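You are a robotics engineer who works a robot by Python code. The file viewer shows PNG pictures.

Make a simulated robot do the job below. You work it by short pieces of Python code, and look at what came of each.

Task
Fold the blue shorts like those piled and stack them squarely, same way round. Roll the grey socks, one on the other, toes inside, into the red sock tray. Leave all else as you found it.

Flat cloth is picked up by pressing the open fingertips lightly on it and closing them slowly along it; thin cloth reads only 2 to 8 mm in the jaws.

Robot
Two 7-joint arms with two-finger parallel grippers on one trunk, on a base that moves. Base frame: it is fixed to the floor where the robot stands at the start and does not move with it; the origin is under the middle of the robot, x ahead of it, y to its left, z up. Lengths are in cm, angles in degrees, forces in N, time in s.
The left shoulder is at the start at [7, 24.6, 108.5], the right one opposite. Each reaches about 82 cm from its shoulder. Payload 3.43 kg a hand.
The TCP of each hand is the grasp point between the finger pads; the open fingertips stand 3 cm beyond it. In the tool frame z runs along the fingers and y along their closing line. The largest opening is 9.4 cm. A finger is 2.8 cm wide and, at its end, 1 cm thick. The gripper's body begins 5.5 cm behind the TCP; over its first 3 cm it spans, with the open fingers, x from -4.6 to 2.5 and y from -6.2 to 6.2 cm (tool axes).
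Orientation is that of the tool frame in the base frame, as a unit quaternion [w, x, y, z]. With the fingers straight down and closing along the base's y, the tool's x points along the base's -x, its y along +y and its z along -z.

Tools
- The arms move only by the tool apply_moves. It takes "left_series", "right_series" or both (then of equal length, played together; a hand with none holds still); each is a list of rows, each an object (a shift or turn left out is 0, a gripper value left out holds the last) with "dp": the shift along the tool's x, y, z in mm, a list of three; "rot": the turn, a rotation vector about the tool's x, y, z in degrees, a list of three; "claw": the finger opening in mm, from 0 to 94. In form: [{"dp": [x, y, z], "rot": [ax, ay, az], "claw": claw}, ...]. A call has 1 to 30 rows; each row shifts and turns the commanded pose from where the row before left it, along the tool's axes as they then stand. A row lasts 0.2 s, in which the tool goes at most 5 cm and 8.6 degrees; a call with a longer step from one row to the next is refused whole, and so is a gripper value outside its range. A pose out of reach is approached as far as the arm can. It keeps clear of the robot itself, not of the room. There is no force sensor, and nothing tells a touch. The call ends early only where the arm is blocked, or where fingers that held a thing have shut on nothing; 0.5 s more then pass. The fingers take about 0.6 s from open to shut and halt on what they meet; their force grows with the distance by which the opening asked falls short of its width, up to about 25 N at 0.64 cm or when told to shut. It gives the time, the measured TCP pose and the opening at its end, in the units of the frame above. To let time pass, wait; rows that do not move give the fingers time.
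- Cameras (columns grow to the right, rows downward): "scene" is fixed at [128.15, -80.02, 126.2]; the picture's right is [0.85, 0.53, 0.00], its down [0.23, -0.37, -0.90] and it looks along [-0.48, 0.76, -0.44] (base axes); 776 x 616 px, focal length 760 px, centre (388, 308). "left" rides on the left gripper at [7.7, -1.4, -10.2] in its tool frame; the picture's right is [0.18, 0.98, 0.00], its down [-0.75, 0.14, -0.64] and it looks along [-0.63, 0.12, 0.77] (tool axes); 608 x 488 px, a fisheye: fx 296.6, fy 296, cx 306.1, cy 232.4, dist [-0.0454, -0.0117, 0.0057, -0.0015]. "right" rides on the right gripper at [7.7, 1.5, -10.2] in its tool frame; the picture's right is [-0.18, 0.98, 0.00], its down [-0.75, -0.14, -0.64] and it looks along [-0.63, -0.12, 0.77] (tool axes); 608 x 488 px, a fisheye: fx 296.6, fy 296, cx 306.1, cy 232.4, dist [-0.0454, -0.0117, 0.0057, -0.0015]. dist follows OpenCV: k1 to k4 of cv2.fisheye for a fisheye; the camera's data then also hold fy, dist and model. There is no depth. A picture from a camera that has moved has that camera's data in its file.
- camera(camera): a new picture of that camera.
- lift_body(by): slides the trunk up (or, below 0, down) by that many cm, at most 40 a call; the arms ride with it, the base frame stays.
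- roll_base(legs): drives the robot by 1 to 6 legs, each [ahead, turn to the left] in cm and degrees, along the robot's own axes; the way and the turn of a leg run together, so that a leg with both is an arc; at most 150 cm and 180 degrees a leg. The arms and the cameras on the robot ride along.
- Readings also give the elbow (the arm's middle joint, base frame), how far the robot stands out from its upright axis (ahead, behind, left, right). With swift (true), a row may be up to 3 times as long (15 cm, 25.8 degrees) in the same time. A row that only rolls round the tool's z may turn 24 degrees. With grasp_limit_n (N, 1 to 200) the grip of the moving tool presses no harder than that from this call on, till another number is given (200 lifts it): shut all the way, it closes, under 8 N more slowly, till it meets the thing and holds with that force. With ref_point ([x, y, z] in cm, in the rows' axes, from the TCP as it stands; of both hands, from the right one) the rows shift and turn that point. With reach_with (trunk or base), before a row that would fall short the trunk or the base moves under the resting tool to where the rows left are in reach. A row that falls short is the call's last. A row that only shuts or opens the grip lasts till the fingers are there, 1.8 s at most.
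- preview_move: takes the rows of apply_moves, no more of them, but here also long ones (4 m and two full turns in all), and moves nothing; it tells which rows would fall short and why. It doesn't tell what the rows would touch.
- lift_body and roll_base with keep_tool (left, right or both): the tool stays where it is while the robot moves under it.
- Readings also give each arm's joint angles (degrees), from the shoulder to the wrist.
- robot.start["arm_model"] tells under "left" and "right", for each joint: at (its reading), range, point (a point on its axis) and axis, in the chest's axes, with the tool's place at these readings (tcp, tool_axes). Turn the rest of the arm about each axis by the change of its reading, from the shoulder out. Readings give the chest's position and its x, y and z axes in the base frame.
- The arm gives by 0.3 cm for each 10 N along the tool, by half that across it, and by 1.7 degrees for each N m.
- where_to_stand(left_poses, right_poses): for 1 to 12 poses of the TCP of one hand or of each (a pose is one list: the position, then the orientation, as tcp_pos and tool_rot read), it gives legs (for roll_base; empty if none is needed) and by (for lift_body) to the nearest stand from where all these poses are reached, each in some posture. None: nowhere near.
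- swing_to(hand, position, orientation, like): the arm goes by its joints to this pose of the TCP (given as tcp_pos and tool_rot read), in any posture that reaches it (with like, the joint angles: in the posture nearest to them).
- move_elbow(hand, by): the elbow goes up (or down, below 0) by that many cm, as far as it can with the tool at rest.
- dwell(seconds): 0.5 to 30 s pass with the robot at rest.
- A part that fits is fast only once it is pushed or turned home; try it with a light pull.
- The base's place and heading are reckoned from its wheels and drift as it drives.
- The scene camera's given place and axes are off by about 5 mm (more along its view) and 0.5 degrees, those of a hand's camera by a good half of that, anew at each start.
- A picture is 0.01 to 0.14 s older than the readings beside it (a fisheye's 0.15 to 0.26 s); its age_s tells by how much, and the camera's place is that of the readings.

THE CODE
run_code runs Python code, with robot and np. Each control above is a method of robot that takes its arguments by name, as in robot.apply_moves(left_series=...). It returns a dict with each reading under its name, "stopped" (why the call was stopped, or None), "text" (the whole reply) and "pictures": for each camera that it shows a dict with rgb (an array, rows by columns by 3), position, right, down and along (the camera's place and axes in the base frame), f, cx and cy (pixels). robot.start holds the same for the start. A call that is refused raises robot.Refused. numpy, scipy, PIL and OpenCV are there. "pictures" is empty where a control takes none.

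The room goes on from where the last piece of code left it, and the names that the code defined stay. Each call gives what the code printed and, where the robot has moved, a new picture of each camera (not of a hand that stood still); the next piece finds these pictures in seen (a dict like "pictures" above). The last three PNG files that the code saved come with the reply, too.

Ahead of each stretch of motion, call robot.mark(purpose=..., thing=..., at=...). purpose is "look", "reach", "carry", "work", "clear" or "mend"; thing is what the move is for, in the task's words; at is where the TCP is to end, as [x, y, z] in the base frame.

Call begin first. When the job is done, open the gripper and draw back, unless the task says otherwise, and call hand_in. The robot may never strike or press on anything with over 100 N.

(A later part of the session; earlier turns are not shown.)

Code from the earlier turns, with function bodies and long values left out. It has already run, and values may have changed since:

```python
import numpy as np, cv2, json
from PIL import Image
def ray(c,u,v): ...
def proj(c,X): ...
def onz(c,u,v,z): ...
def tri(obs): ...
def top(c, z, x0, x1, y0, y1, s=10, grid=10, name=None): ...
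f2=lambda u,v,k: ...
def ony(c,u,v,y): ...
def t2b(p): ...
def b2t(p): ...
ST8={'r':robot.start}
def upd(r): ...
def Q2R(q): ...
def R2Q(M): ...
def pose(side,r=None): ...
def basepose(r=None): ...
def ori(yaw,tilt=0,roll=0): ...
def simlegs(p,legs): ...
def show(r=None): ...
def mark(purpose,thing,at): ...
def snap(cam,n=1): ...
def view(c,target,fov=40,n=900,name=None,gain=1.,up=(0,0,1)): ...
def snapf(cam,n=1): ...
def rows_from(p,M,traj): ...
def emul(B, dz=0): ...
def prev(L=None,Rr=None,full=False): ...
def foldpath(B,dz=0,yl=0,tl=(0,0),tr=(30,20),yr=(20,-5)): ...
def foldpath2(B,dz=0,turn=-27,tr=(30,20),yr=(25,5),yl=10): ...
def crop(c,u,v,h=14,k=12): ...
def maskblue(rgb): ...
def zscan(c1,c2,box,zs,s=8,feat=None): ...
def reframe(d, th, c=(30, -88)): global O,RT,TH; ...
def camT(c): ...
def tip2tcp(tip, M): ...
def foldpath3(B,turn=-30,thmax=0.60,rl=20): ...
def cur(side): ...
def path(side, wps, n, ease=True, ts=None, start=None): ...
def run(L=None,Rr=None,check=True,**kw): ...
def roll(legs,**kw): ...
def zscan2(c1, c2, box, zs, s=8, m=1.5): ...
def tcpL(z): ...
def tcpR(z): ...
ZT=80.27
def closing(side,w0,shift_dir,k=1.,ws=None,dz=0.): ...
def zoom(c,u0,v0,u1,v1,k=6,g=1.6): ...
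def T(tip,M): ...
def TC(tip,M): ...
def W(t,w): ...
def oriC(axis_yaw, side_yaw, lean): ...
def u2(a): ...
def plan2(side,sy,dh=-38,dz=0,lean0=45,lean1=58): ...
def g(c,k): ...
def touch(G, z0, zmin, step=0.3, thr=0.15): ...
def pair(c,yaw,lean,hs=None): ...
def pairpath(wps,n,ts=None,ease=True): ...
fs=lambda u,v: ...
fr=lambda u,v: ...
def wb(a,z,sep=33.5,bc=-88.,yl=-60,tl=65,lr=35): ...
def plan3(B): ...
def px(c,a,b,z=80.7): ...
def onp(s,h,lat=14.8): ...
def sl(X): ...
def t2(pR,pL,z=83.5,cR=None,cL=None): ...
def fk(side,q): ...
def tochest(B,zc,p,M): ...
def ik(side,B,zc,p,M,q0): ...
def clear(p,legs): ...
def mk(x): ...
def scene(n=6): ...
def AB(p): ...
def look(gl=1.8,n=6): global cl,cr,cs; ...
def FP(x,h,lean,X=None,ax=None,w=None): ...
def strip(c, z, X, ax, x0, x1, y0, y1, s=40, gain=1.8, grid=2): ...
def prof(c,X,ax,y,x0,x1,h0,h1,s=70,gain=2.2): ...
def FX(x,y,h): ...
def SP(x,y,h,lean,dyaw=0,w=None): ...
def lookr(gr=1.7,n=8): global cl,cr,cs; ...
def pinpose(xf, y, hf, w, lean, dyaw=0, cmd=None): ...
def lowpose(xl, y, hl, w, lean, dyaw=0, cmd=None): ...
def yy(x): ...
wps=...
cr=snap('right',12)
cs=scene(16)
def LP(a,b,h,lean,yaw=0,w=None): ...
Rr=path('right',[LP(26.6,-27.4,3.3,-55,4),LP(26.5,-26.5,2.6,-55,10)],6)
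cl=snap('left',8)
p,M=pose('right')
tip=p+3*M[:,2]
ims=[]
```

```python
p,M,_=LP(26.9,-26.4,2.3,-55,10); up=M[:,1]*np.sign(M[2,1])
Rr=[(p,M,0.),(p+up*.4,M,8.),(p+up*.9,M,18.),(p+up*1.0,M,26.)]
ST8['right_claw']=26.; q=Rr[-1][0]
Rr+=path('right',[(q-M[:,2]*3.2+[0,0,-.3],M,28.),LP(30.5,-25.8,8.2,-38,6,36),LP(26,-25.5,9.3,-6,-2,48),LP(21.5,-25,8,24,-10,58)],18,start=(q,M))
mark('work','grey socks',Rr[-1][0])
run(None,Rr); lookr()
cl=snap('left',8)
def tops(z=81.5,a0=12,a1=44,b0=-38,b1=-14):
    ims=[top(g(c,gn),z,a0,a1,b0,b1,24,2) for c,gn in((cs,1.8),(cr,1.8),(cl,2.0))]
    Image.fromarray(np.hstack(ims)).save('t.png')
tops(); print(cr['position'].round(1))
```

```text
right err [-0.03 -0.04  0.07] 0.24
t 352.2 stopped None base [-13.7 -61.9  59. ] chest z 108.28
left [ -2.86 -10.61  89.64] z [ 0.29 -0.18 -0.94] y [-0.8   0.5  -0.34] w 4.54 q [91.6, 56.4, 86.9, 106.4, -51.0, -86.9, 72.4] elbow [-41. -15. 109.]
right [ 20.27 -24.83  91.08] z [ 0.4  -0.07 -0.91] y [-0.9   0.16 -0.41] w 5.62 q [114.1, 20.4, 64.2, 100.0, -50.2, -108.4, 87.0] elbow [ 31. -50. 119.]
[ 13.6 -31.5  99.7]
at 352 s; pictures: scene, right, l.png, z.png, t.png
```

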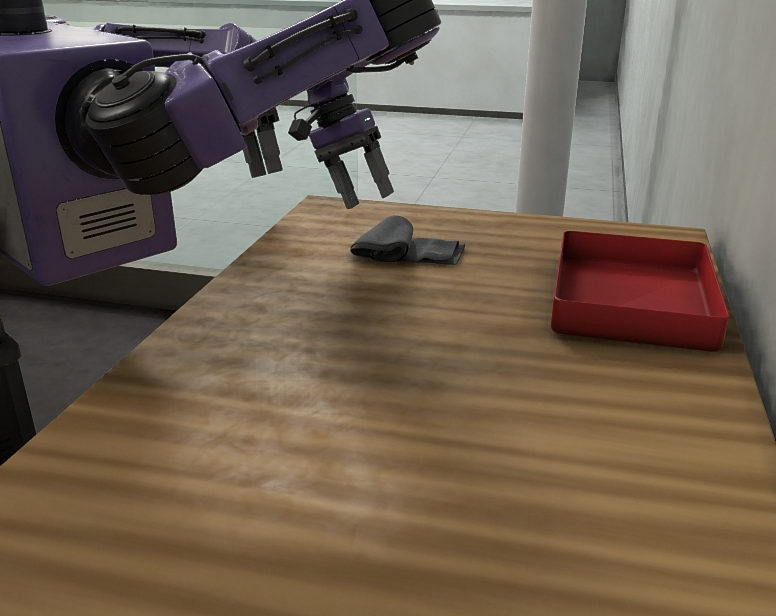

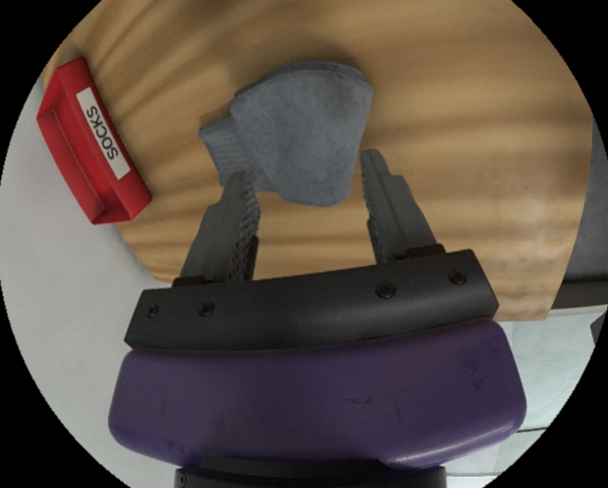

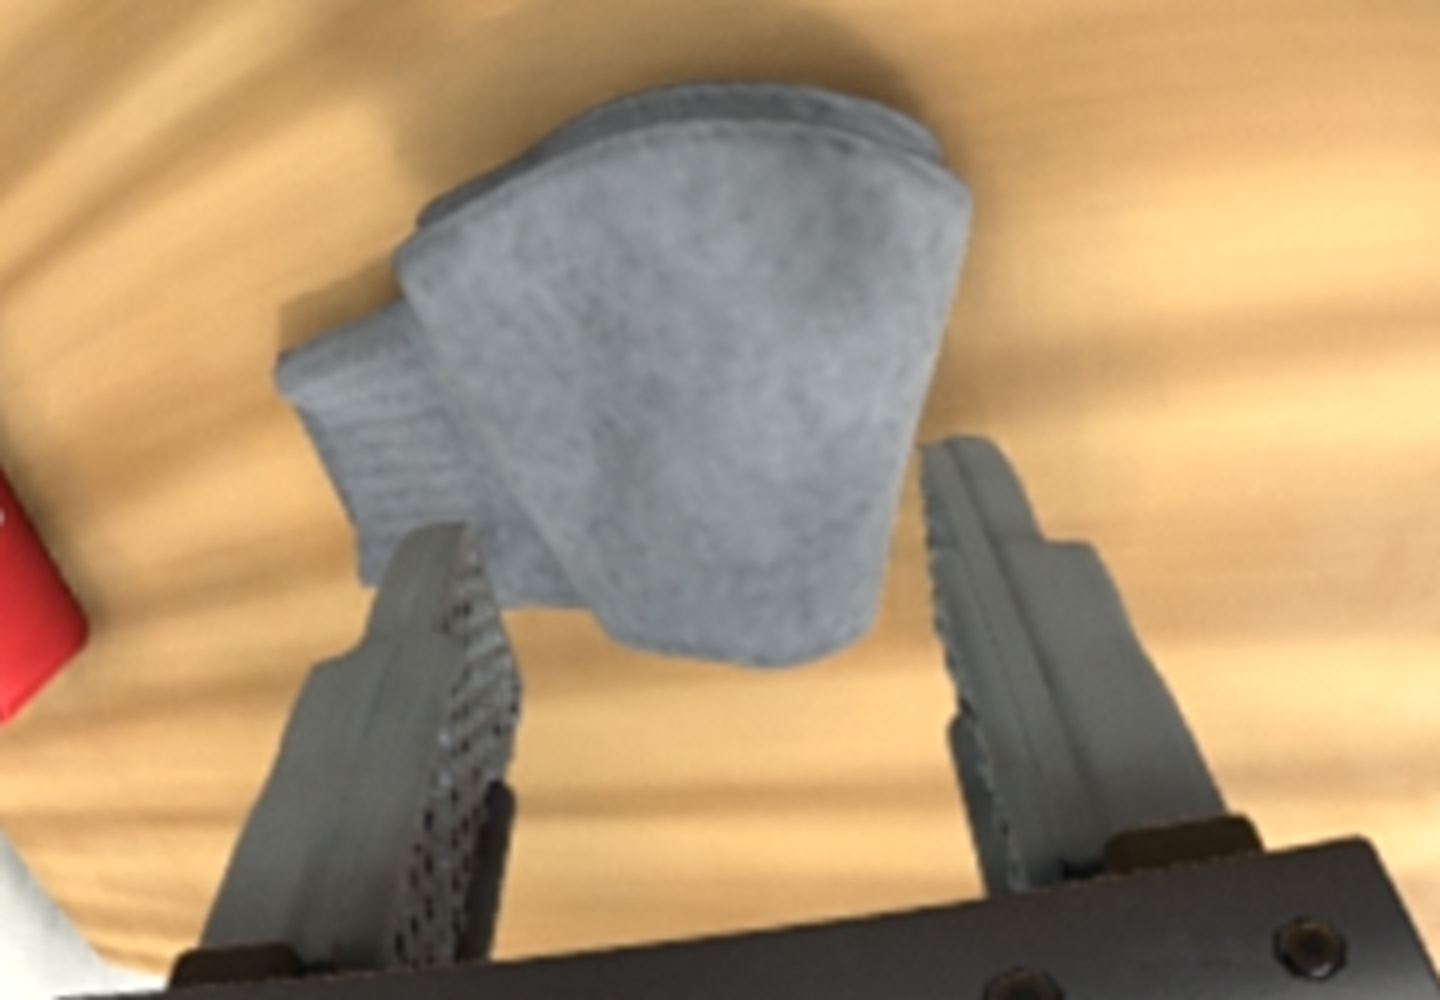

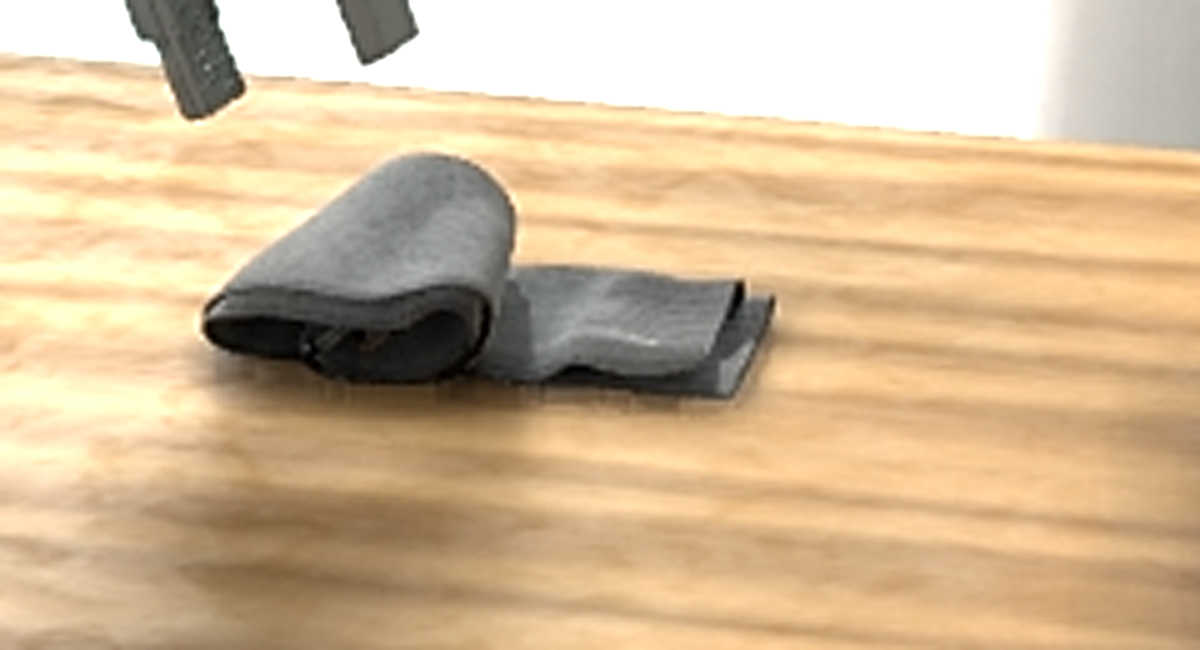

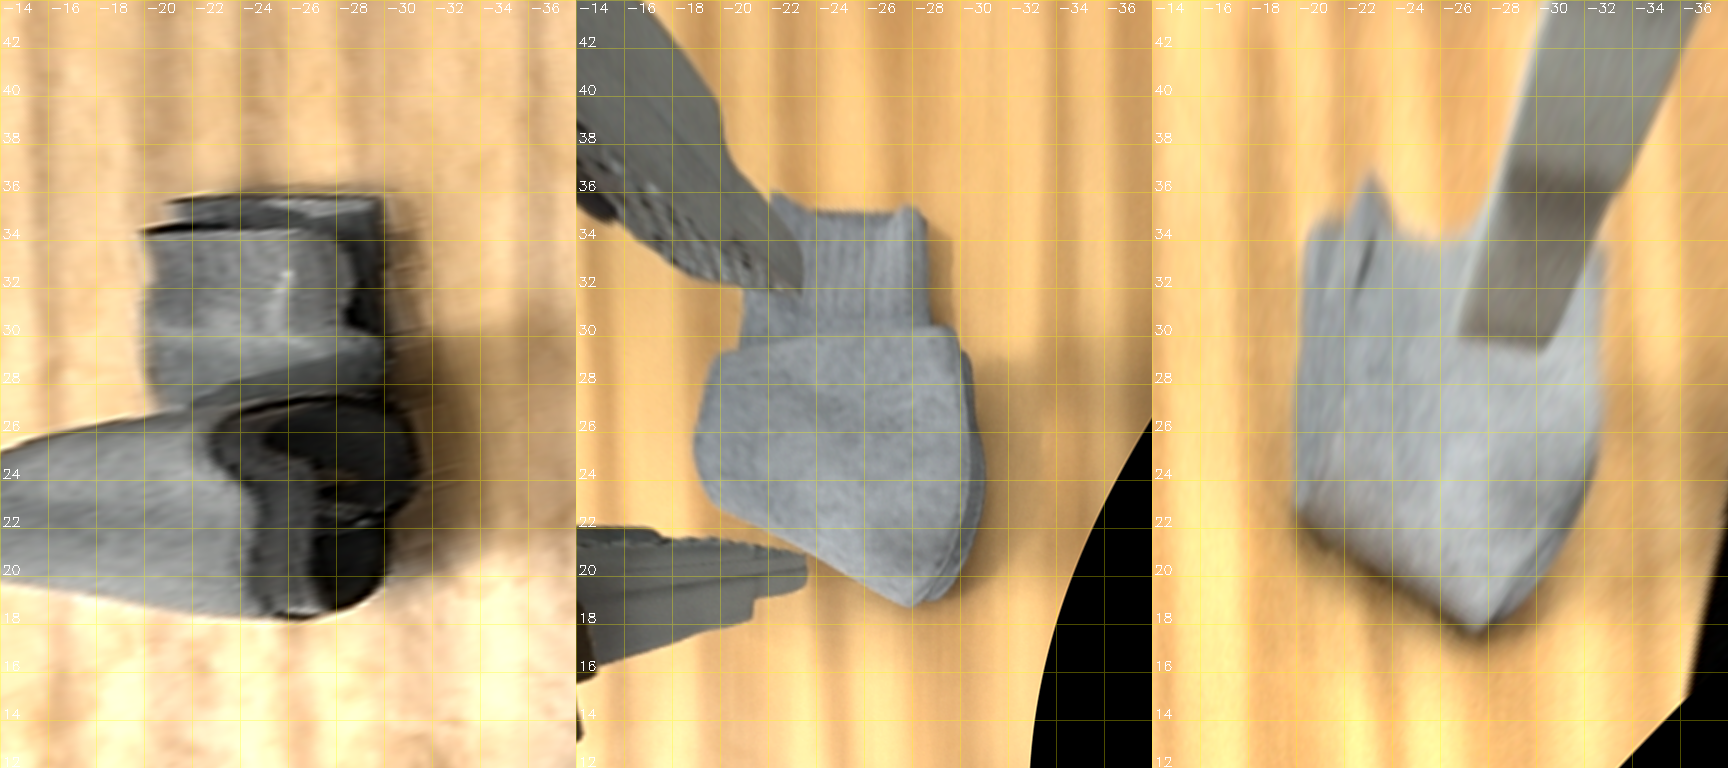

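```python
show()
cs=scene(24); cr=snap('right',12); cl=snap('left',12)
Image.fromarray(prof(cs,[0,0],0,-30.0,15,39,-2,10,60,2.6)).save('t.png')
v=view(g(cl,2.0),[24,-25,82.5],36,1000,'l.png')
```

```text
t 352.2 stopped None base [-13.7 -61.9  59. ] chest z 108.28
left [ -2.86 -10.61  89.64] z [ 0.29 -0.18 -0.94] y [-0.8   0.5  -0.34] w 4.54 q [91.6, 56.4, 86.9, 106.4, -51.0, -86.9, 72.4] elbow [-41. -15. 109.]
right [ 20.27 -24.83  91.08] z [ 0.4  -0.07 -0.91] y [-0.9   0.16 -0.41] w 5.62 q [114.1, 20.4, 64.2, 100.0, -50.2, -108.4, 87.0] elbow [ 31. -50. 119.]
at 352 s; pictures: t.png, l.png
```

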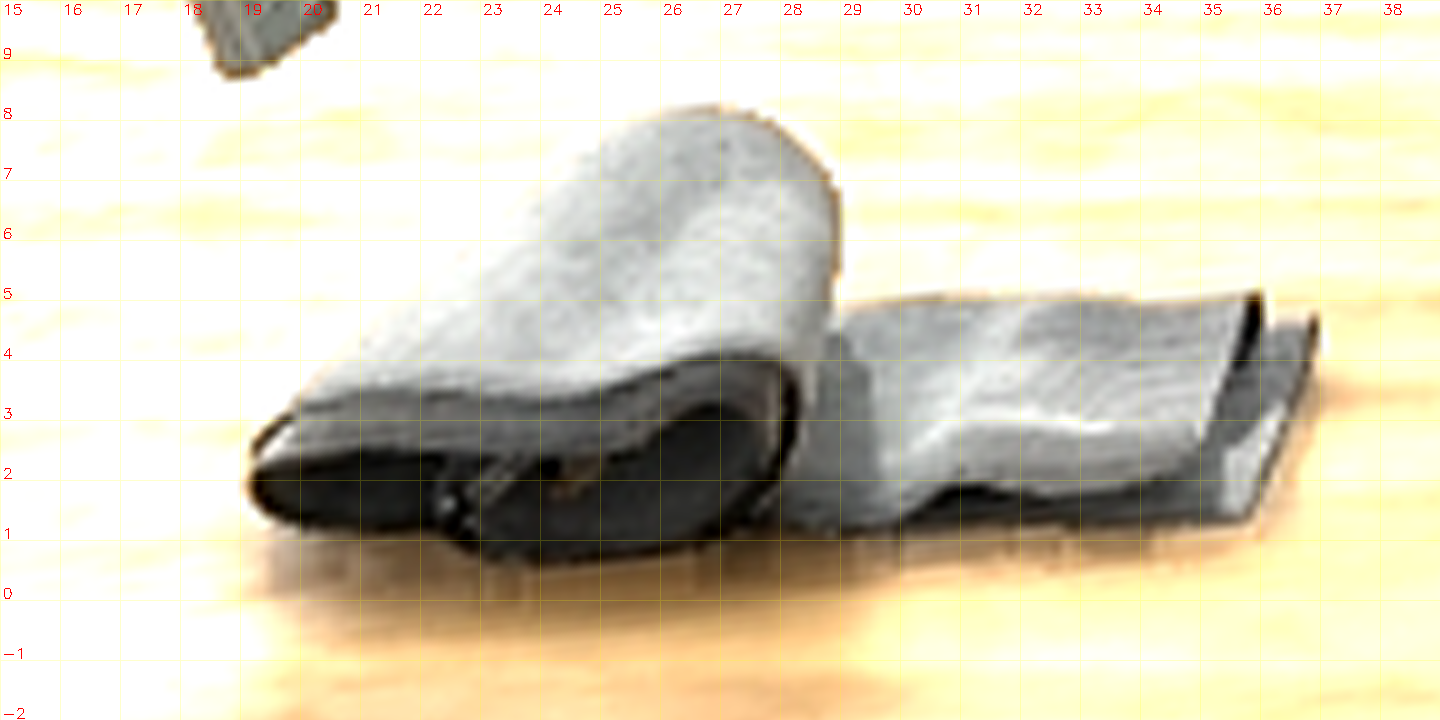

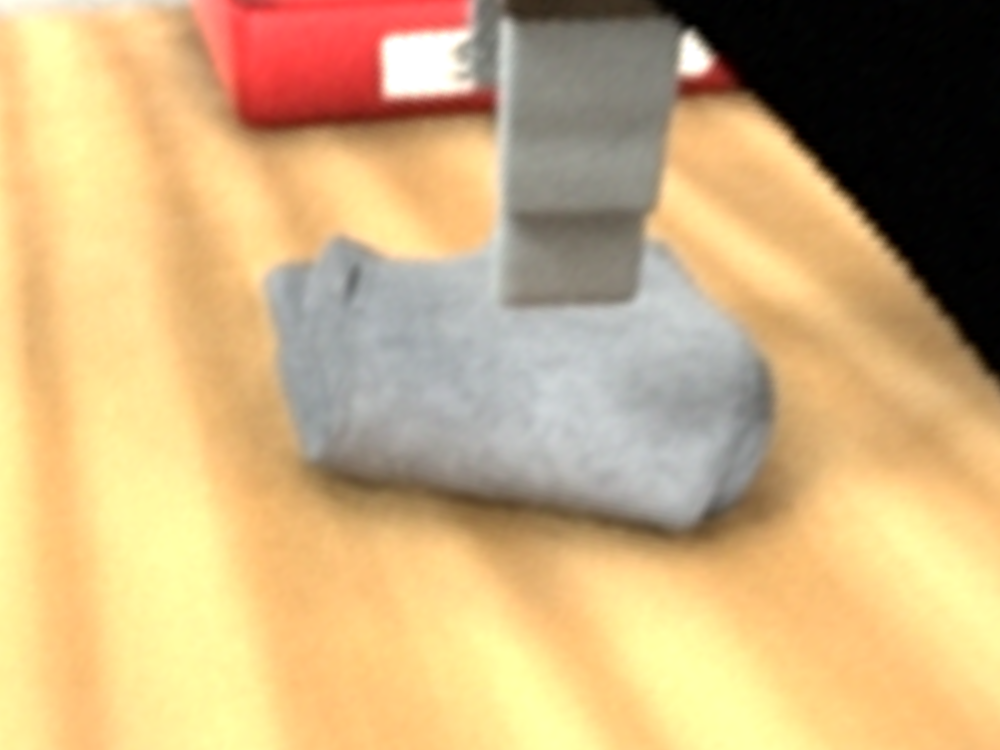

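```python
def lowT(a,b,hl,w,lean,yaw,cmd=None):
    e=np.r_[u2(yaw)[:2],0]; c=e*np.cos(np.radians(lean))+np.array([0,0,np.sin(np.radians(lean))])
    return W(TC(np.array([a,b,ZT+hl])+c*w/20,oriC(yaw,90,lean)),float(w if cmd is None else cmd))
YW=-7
def bb(a): return -24.9+(a-22)*np.tan(np.radians(YW))
ST8['right_claw']=58.
Rr=path('right',[lowT(17.6,bb(17.6),3.2,66,38,YW-1),lowT(18.4,bb(18.4),.47,68,45,YW)],8,ts=[0,1.3,2.2])
seq=[(19.3,65),(20.2,60),(21.0,53),(21.7,45),(22.3,36),(22.8,28),(23.1,21),(23.35,16)]
cm=[68,65,60,53,45,36,28,21]
Rr+=[lowT(a,bb(a),.47,w,45,YW,c_) for (a,w),c_ in zip(seq,cm)]
Rr+=[lowT(23.4,bb(23.4),.6,15,45,YW,c_) for c_ in(14,4,0,0)]
mark('reach','grey socks',Rr[-1][0])
run(None,Rr); lookr()
```

```text
right err [-0.13 -0.07  0.15] 0.24
t 356.6 stopped None base [-13.7 -61.9  59. ] chest z 108.27
left [ -2.87 -10.64  89.65] z [ 0.29 -0.18 -0.94] y [-0.8   0.5  -0.34] w 4.54 q [91.6, 56.4, 86.9, 106.4, -50.9, -86.9, 72.4] elbow [-41. -15. 109.]
right [ 21.69 -24.95  83.67] z [ 0.7  -0.09 -0.7 ] y [-0.7   0.09 -0.71] w 1.04 q [108.9, 6.1, 51.7, 95.5, -59.6, -112.7, 97.2] elbow [ 26. -45. 116.]
at 357 s; pictures: scene, right, l.png, z.png
```

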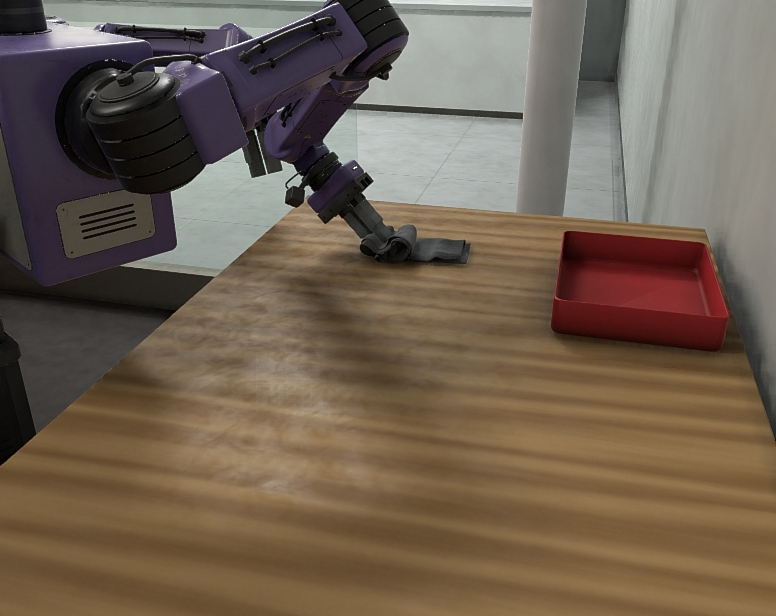

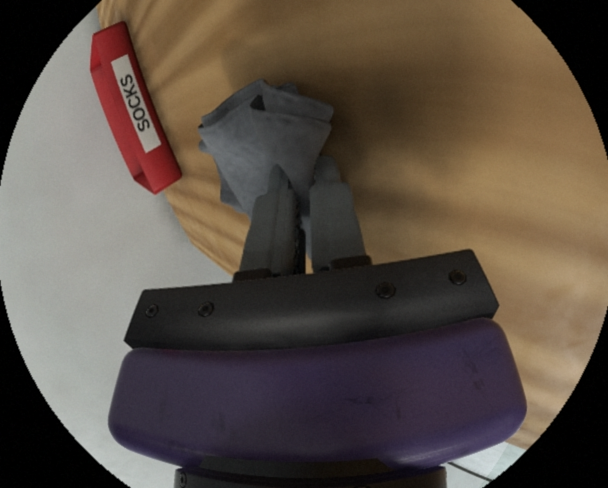

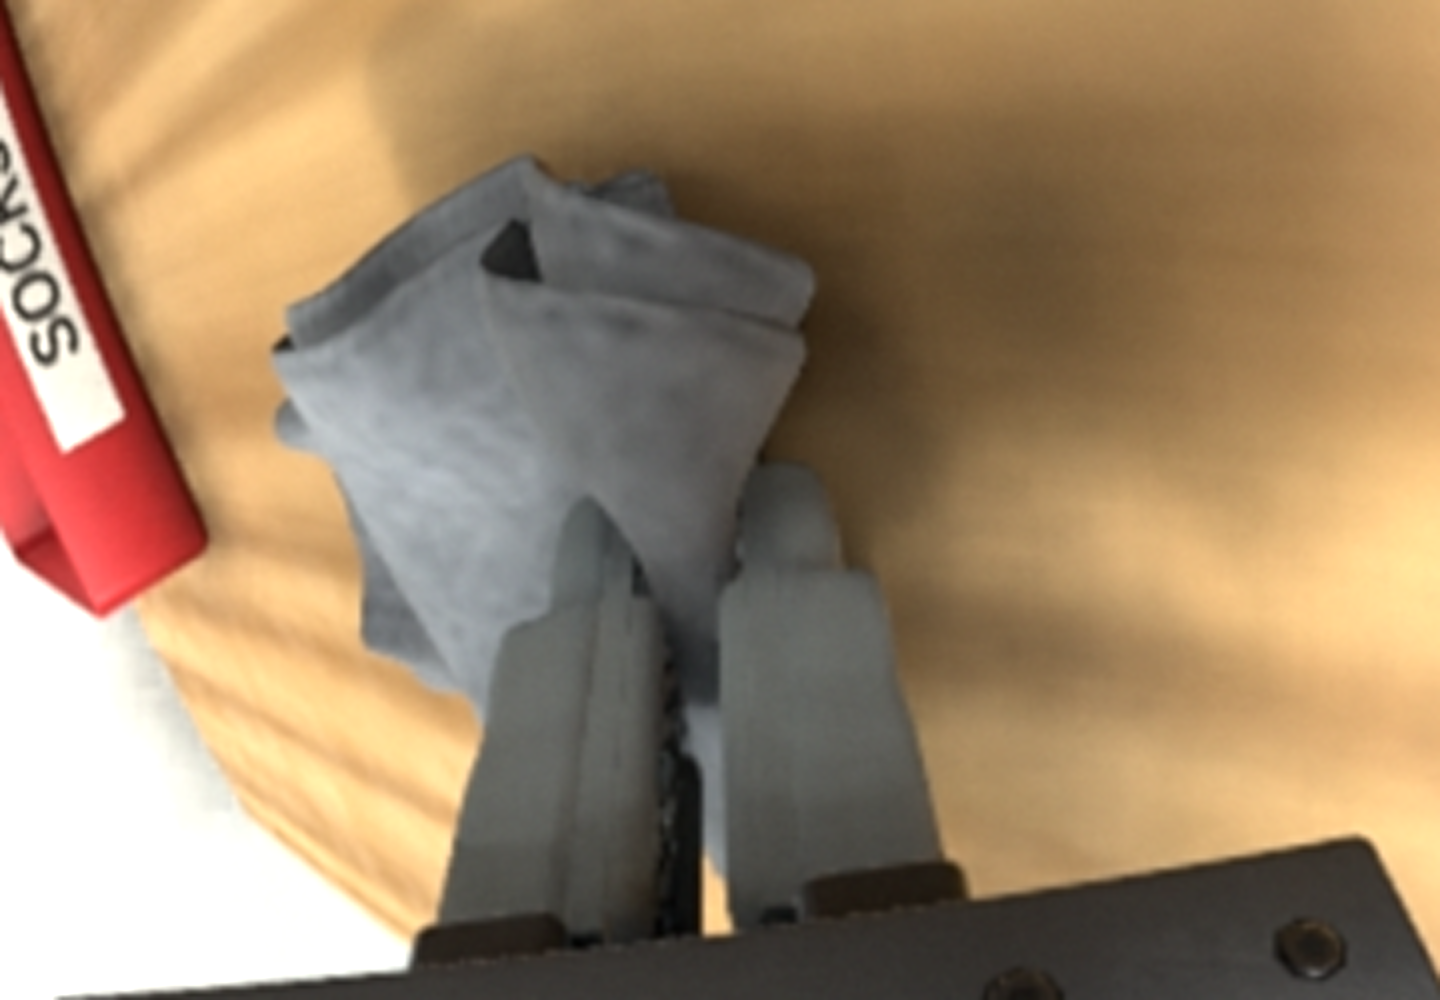

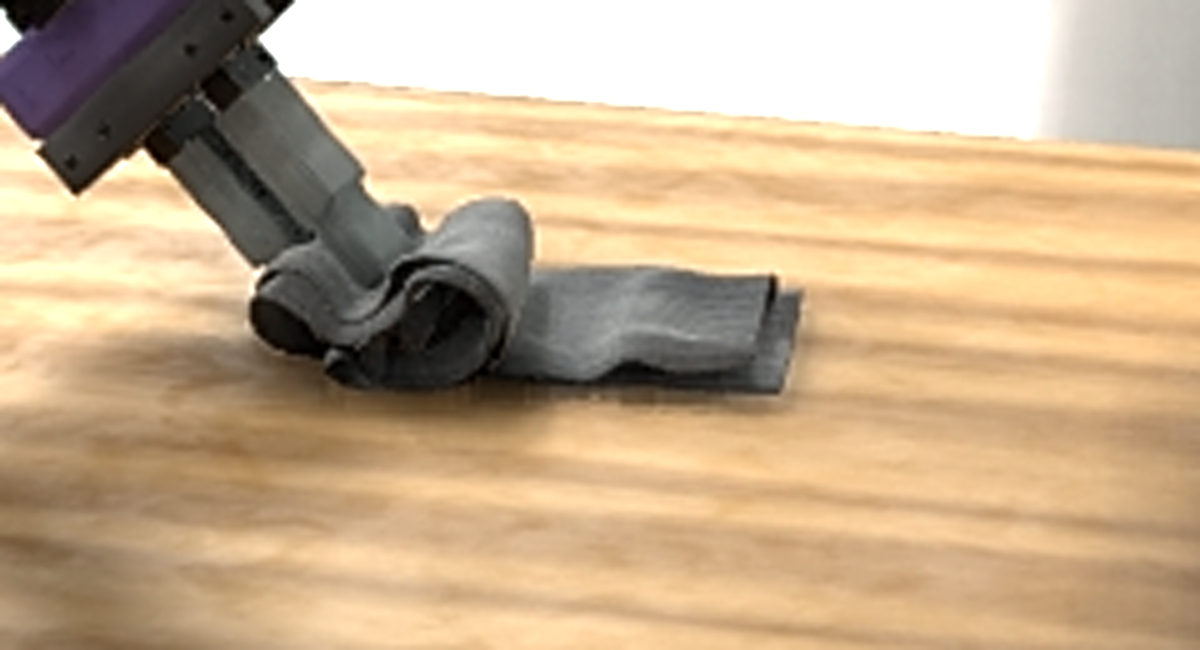

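```python
wps=[LP(20.5,-25.2,1.7,38,-6),LP(17.4,-25.2,2.7,22,-5),LP(19.0,-25.1,4.8,-5,-3),LP(23,-25,5.4,-32,0),LP(26.3,-24.9,4.3,-48,2),LP(27.6,-24.8,3.2,-55,3)]
Rr=path('right',wps,22,ts=[0,12,30,57,84,102,111])
mark('work','grey socks',Rr[-1][0])
run(None,Rr); lookr(2.0)
cl=snap('left',8); tops()
```

```text
right err [-0.07 -0.04  0.1 ] 0.22
t 361.5 stopped None base [-13.7 -61.9  59. ] chest z 108.36
left [ -2.85 -10.63  89.65] z [ 0.29 -0.18 -0.94] y [-0.8   0.5  -0.34] w 4.54 q [91.5, 56.4, 86.8, 106.4, -51.1, -86.8, 72.4] elbow [-41. -15. 109.]
right [ 29.98 -24.71  85.29] z [-0.82 -0.04 -0.57] y [-0.57 -0.03  0.82] w 0.97 q [79.3, 37.4, 87.0, 57.3, -1.3, -114.8, 19.6] elbow [ 36. -55. 104.]
at 362 s; pictures: scene, right, l.png, z.png, t.png
```

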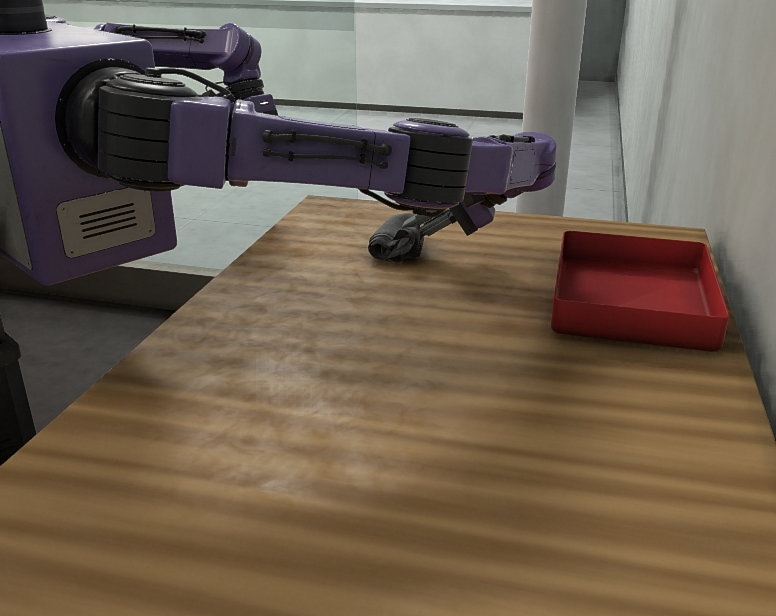

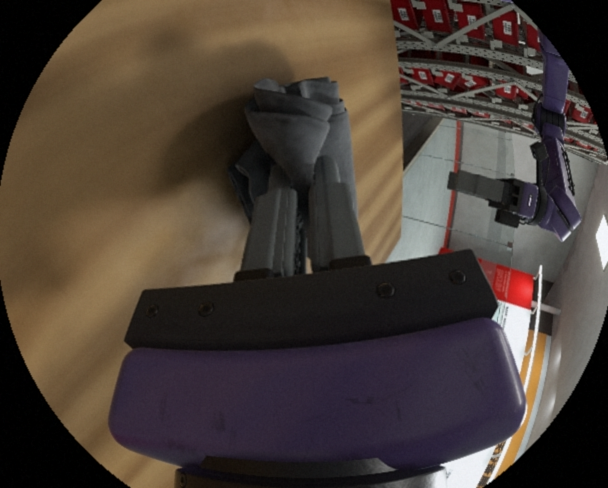

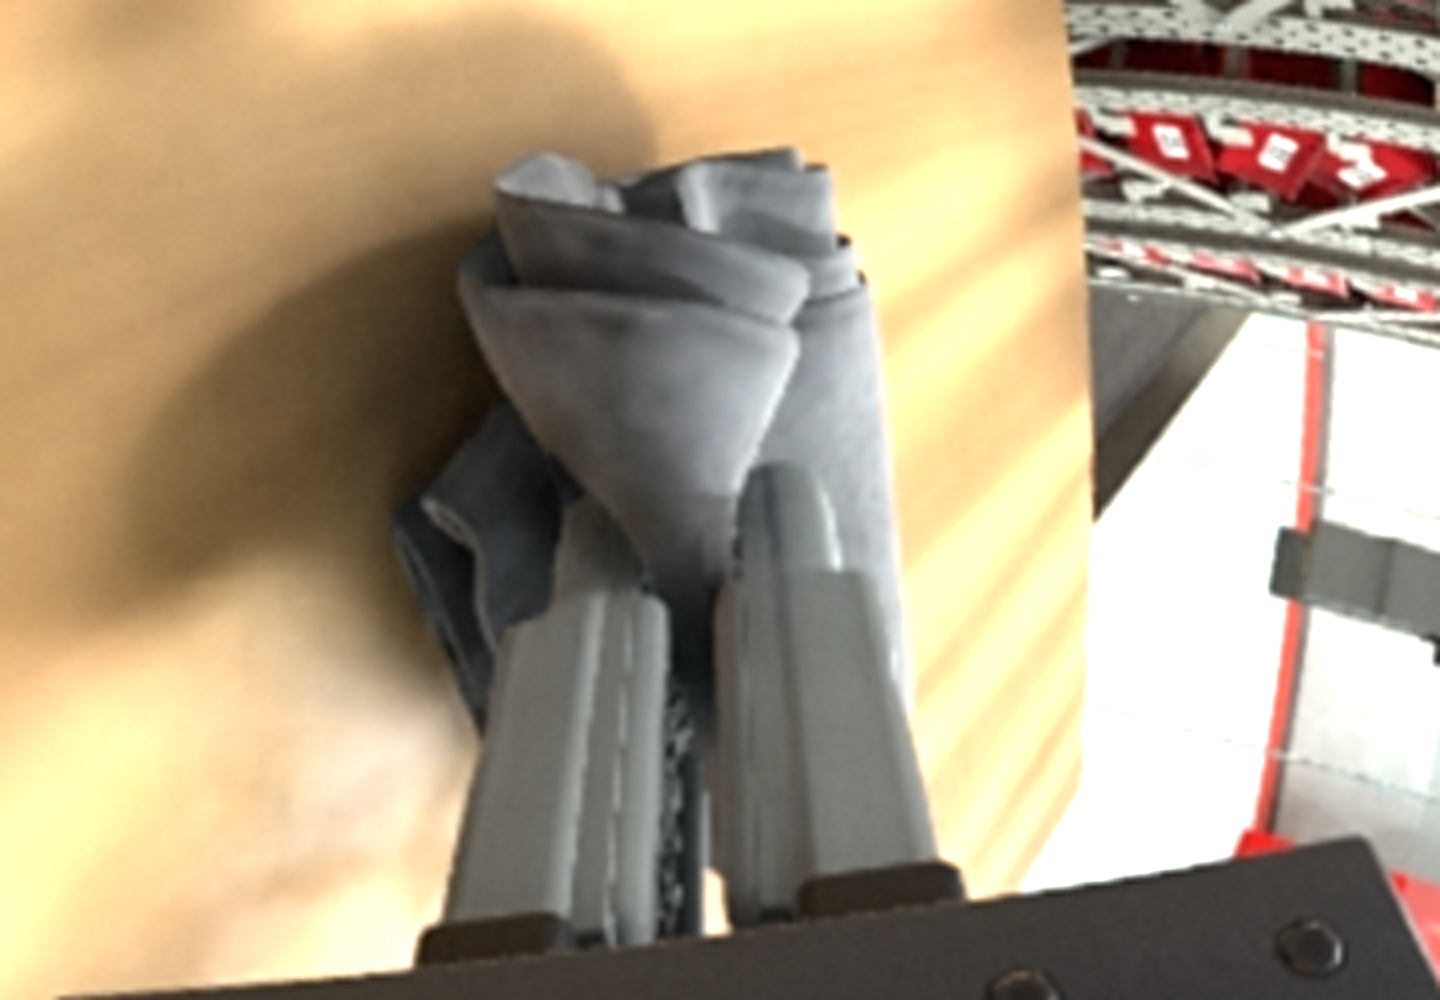

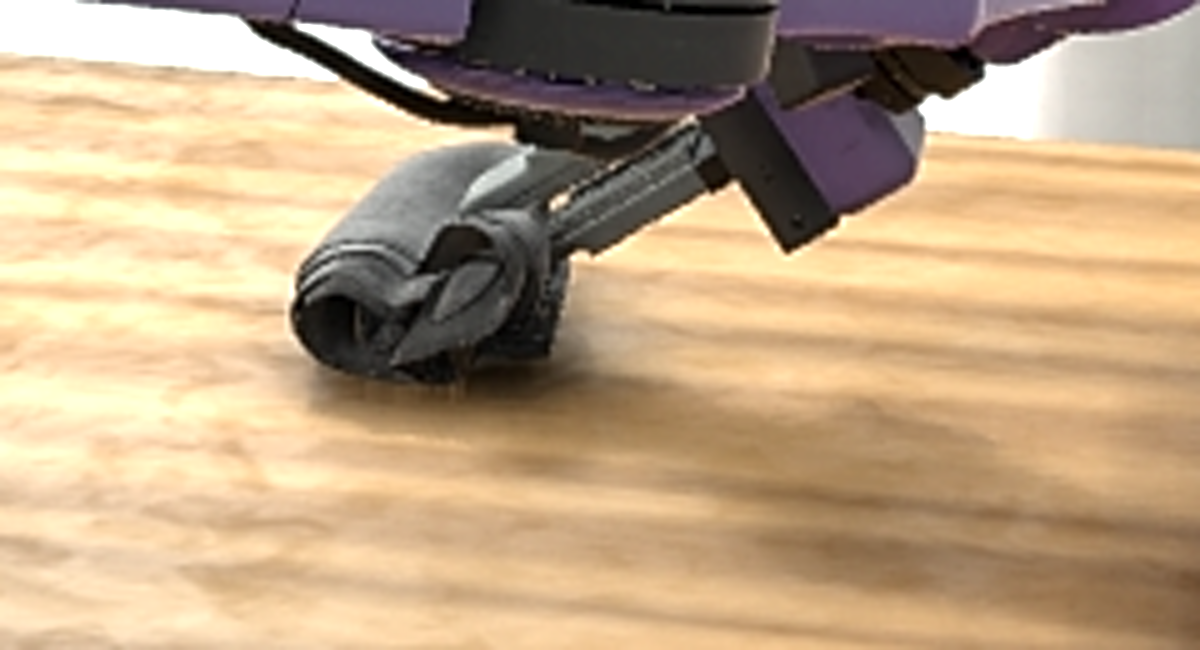

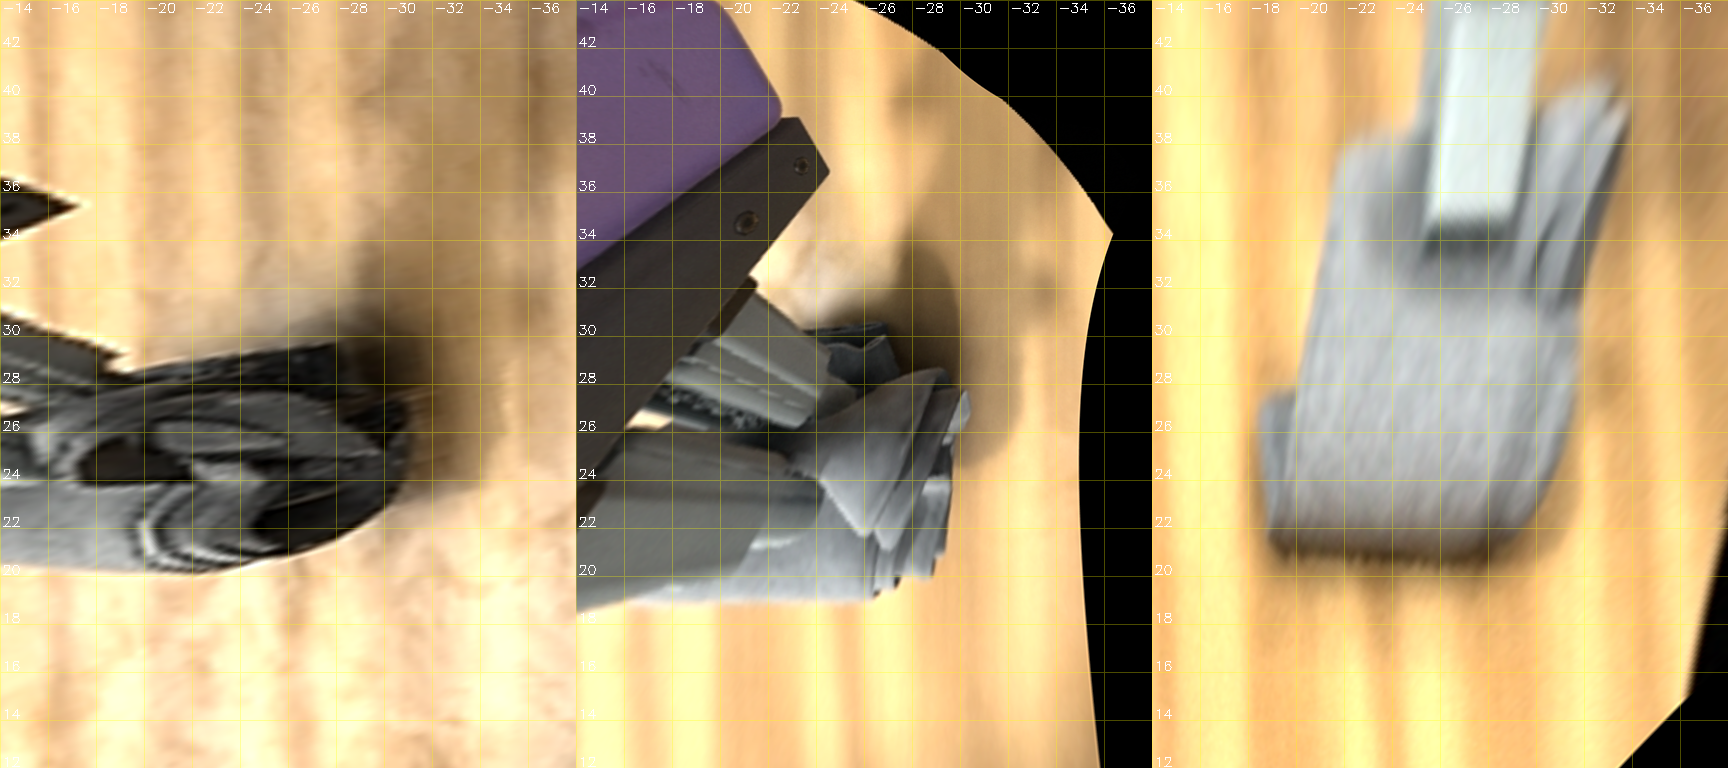

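```python
a=LP(28.2,-23.6,2.6,-55,5)
Rr=[(x,y,0.) for x,y,_ in path('right',[a],3)]
p,M,_=a; up=M[:,1]*np.sign(M[2,1])
Rr+=[(p+up*.4,M,10.),(p+up*.9,M,20.),(p+up*1.0,M,28.)]
ST8['right_claw']=28.; q=Rr[-1][0]
Rr+=path('right',[(q-M[:,2]*3.4+[0,0,-.3],M,32.),LP(31.5,-23.5,9,-34,4,55),LP(26,-24,9.3,0,3,90)],15,start=(q,M))
mark('work','grey socks',Rr[-1][0])
run(None,Rr); lookr()
cl=snap('left',8); tops(82.3); print(cr['position'].round(1))
```

```text
right err [-0.06 -0.06  0.06] 0.24
t 366.5 stopped None base [-13.7 -61.9  59. ] chest z 108.42
left [ -2.84 -10.63  89.64] z [ 0.29 -0.18 -0.94] y [-0.8   0.5  -0.34] w 4.54 q [91.5, 56.4, 86.8, 106.4, -51.1, -86.7, 72.3] elbow [-41. -15. 109.]
right [ 25.94 -24.06  92.63] z [ 0.  0. -1.] y [-1.   -0.05 -0.  ] w 9.09 q [103.5, 38.1, 78.2, 94.5, -47.5, -103.6, 53.1] elbow [ 37. -56. 114.]
[ 24.9 -31.8 102.8]
at 367 s; pictures: scene, right, l.png, z.png, t.png
```

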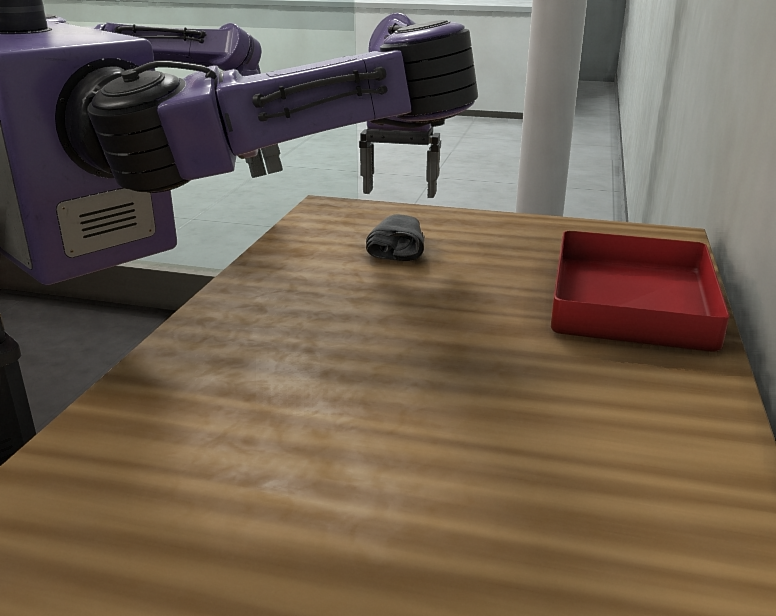

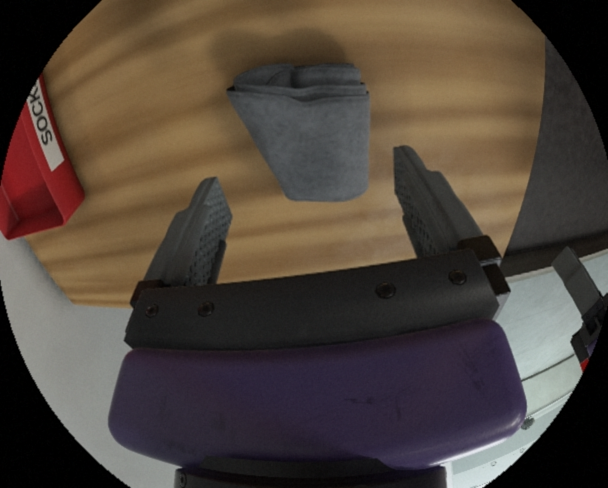

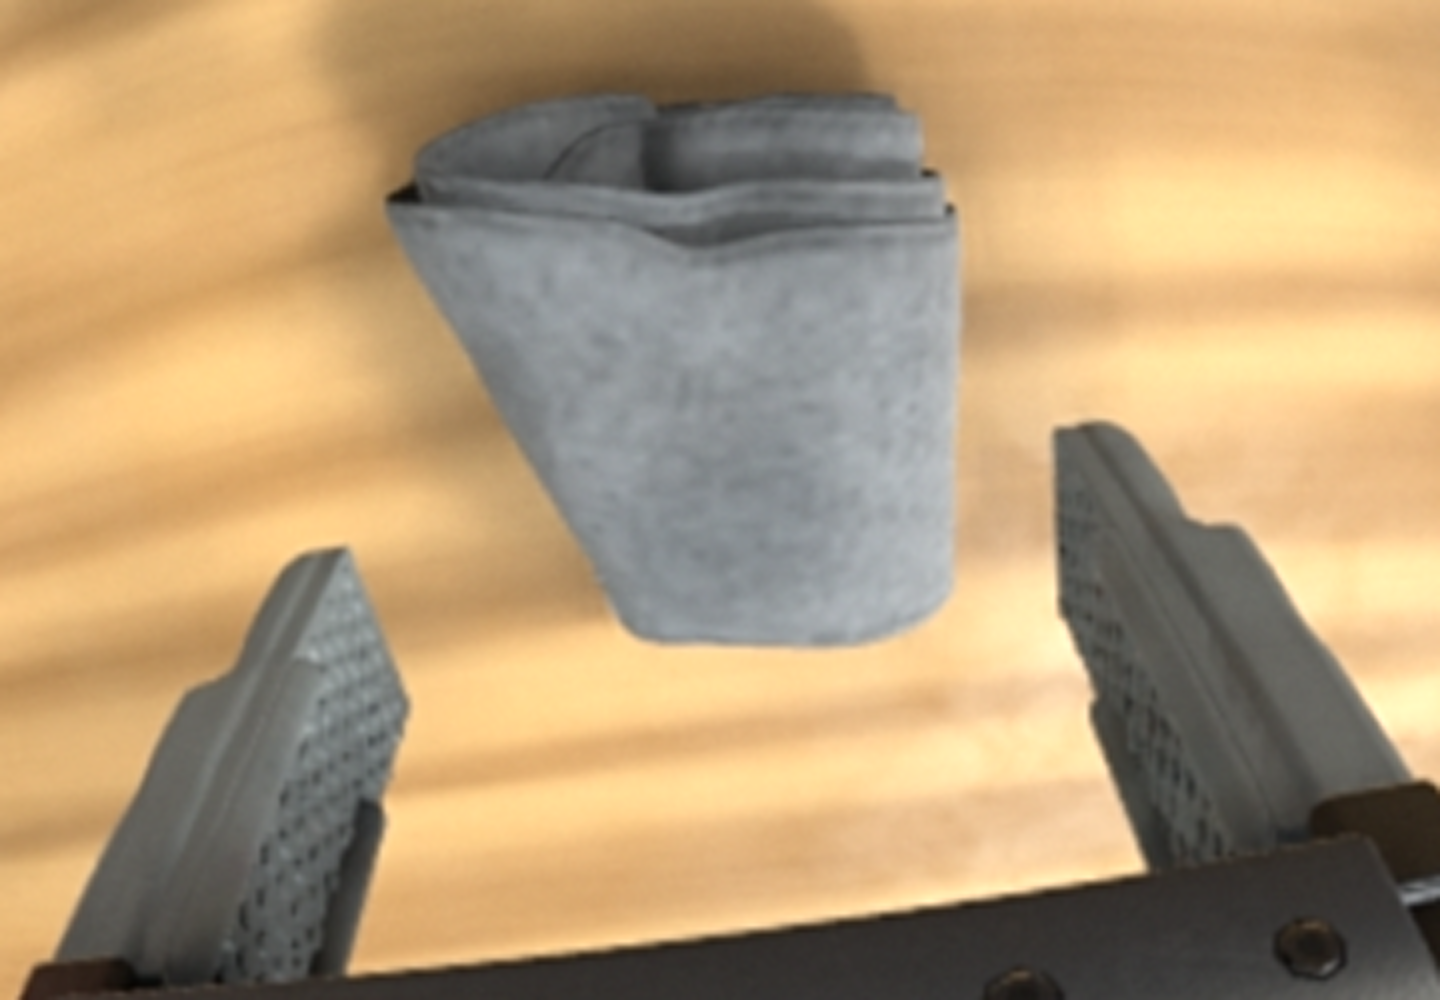

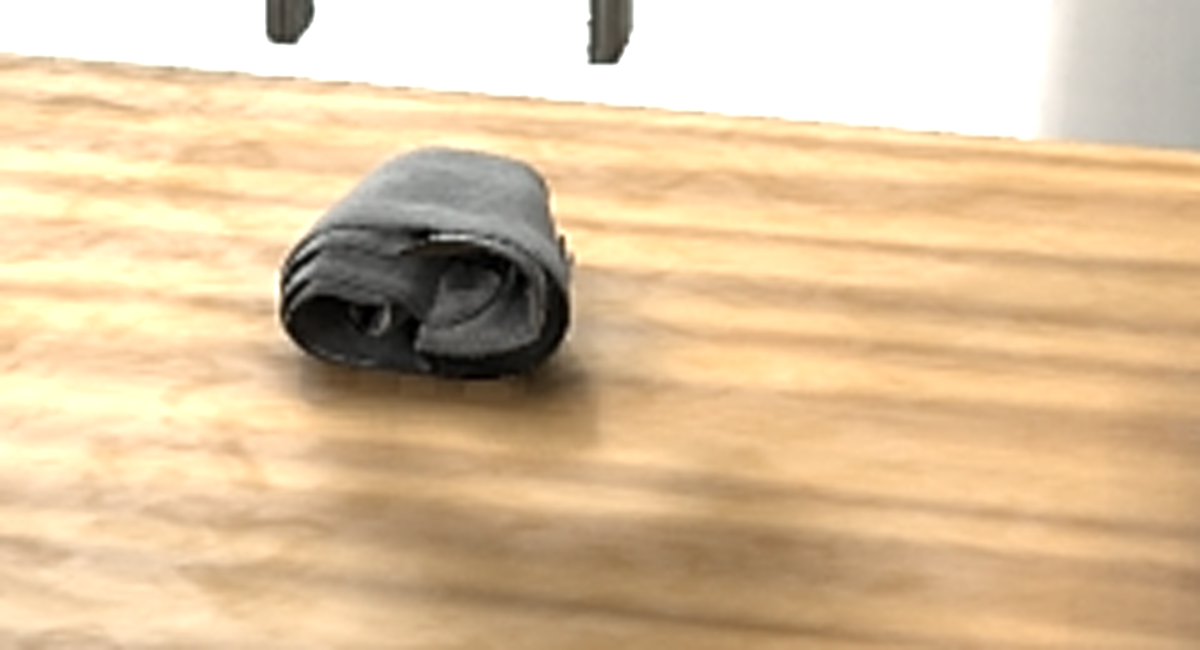

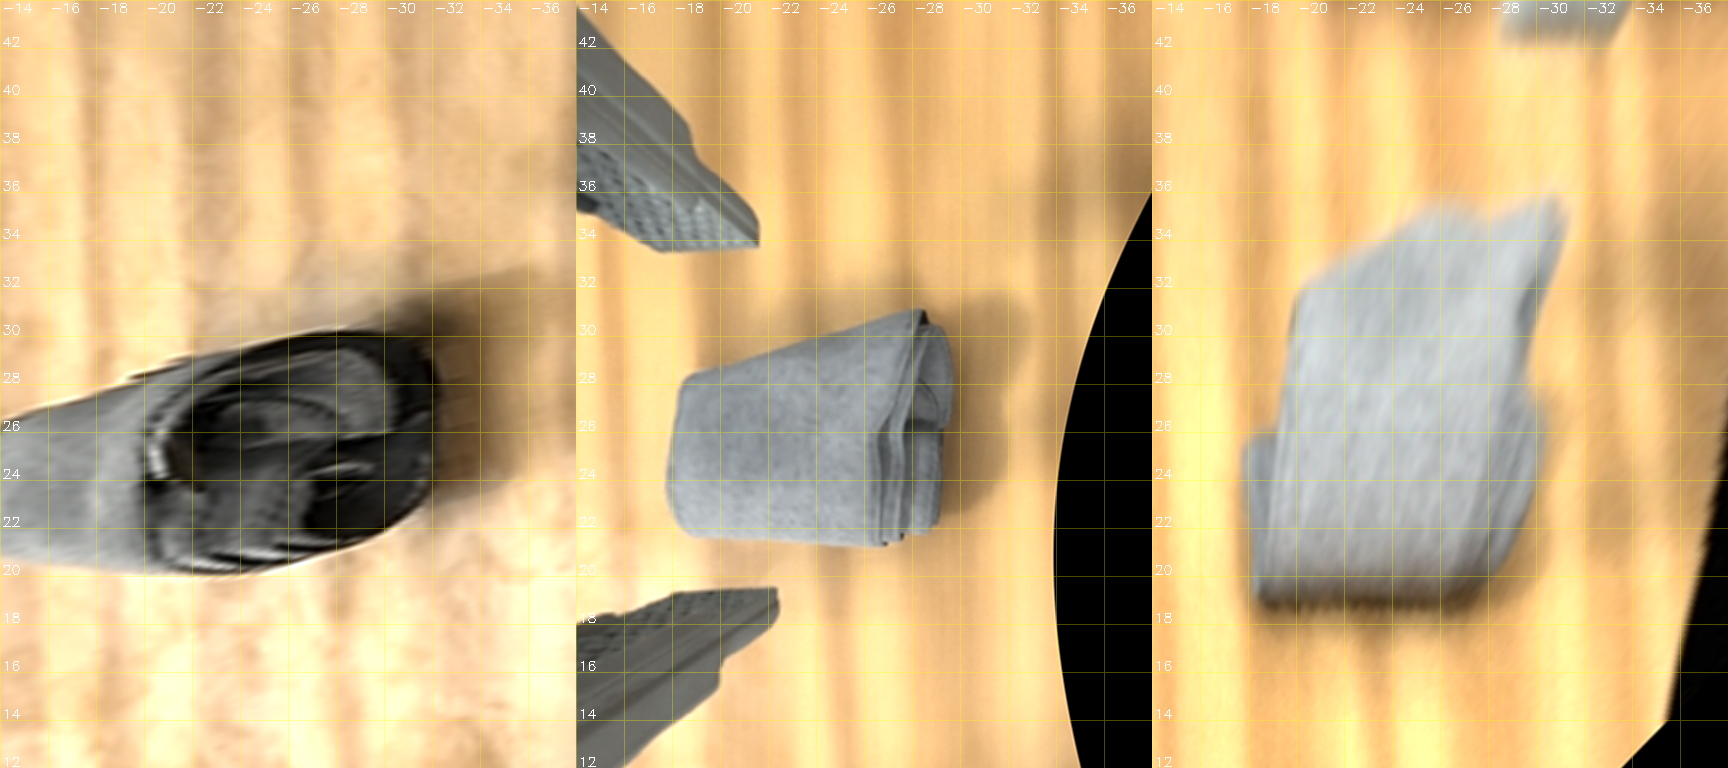

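```python
ST8['right_claw']=90.
Rr=path('right',[LP(25.6,-23.1,6,0,6,94),LP(25.6,-23.0,1.1,0,6.5,94)],7,ts=[0,1,2.3])
for w,h in[(86,1.1),(78,1.1),(70,1.2),(62,1.4),(54,1.7),(46,2.0),(39,2.2),(34,2.3),(33,2.3)]:
    Rr.append(LP(25.5,-23.0,h,0,6.5,float(w)))
mark('reach','rolled grey socks',Rr[-1][0])
run(None,Rr)
mark('carry','rolled grey socks',LP(59.5,-36,2.6,8,3)[0])
run(None,path('right',[LP(25.8,-23.1,7.5,3,6)],5))
lookr()
```

```text
right err [-0.05 -0.05  0.02] 0.2
t 370.3 stopped None base [-13.7 -61.9  59. ] chest z 108.35
left [ -2.84 -10.63  89.64] z [ 0.29 -0.18 -0.94] y [-0.8   0.5  -0.34] w 4.54 q [91.6, 56.4, 86.8, 106.4, -51.0, -86.8, 72.4] elbow [-41. -15. 109.]
right [ 25.45 -23.05  85.59] z [-0. -0. -1.] y [-0.99 -0.12  0.  ] w 3.33 q [96.1, 35.4, 76.2, 91.8, -56.3, -95.7, 46.3] elbow [ 36. -54. 110.]
right err [-0.07 -0.03  0.06] 0.35
t 371.8 stopped None base [-13.7 -61.9  59. ] chest z 108.27
left [ -2.84 -10.63  89.64] z [ 0.29 -0.18 -0.94] y [-0.8   0.5  -0.34] w 4.54 q [91.6, 56.4, 86.9, 106.4, -50.9, -86.9, 72.4] elbow [-41. -15. 109.]
right [ 25.58 -23.15  90.83] z [ 0.05  0.   -1.  ] y [-0.99 -0.1  -0.05] w 3.33 q [102.9, 35.4, 76.2, 93.4, -50.9, -101.6, 50.8] elbow [ 36. -55. 113.]
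at 372 s; pictures: scene, right, l.png, z.png
```

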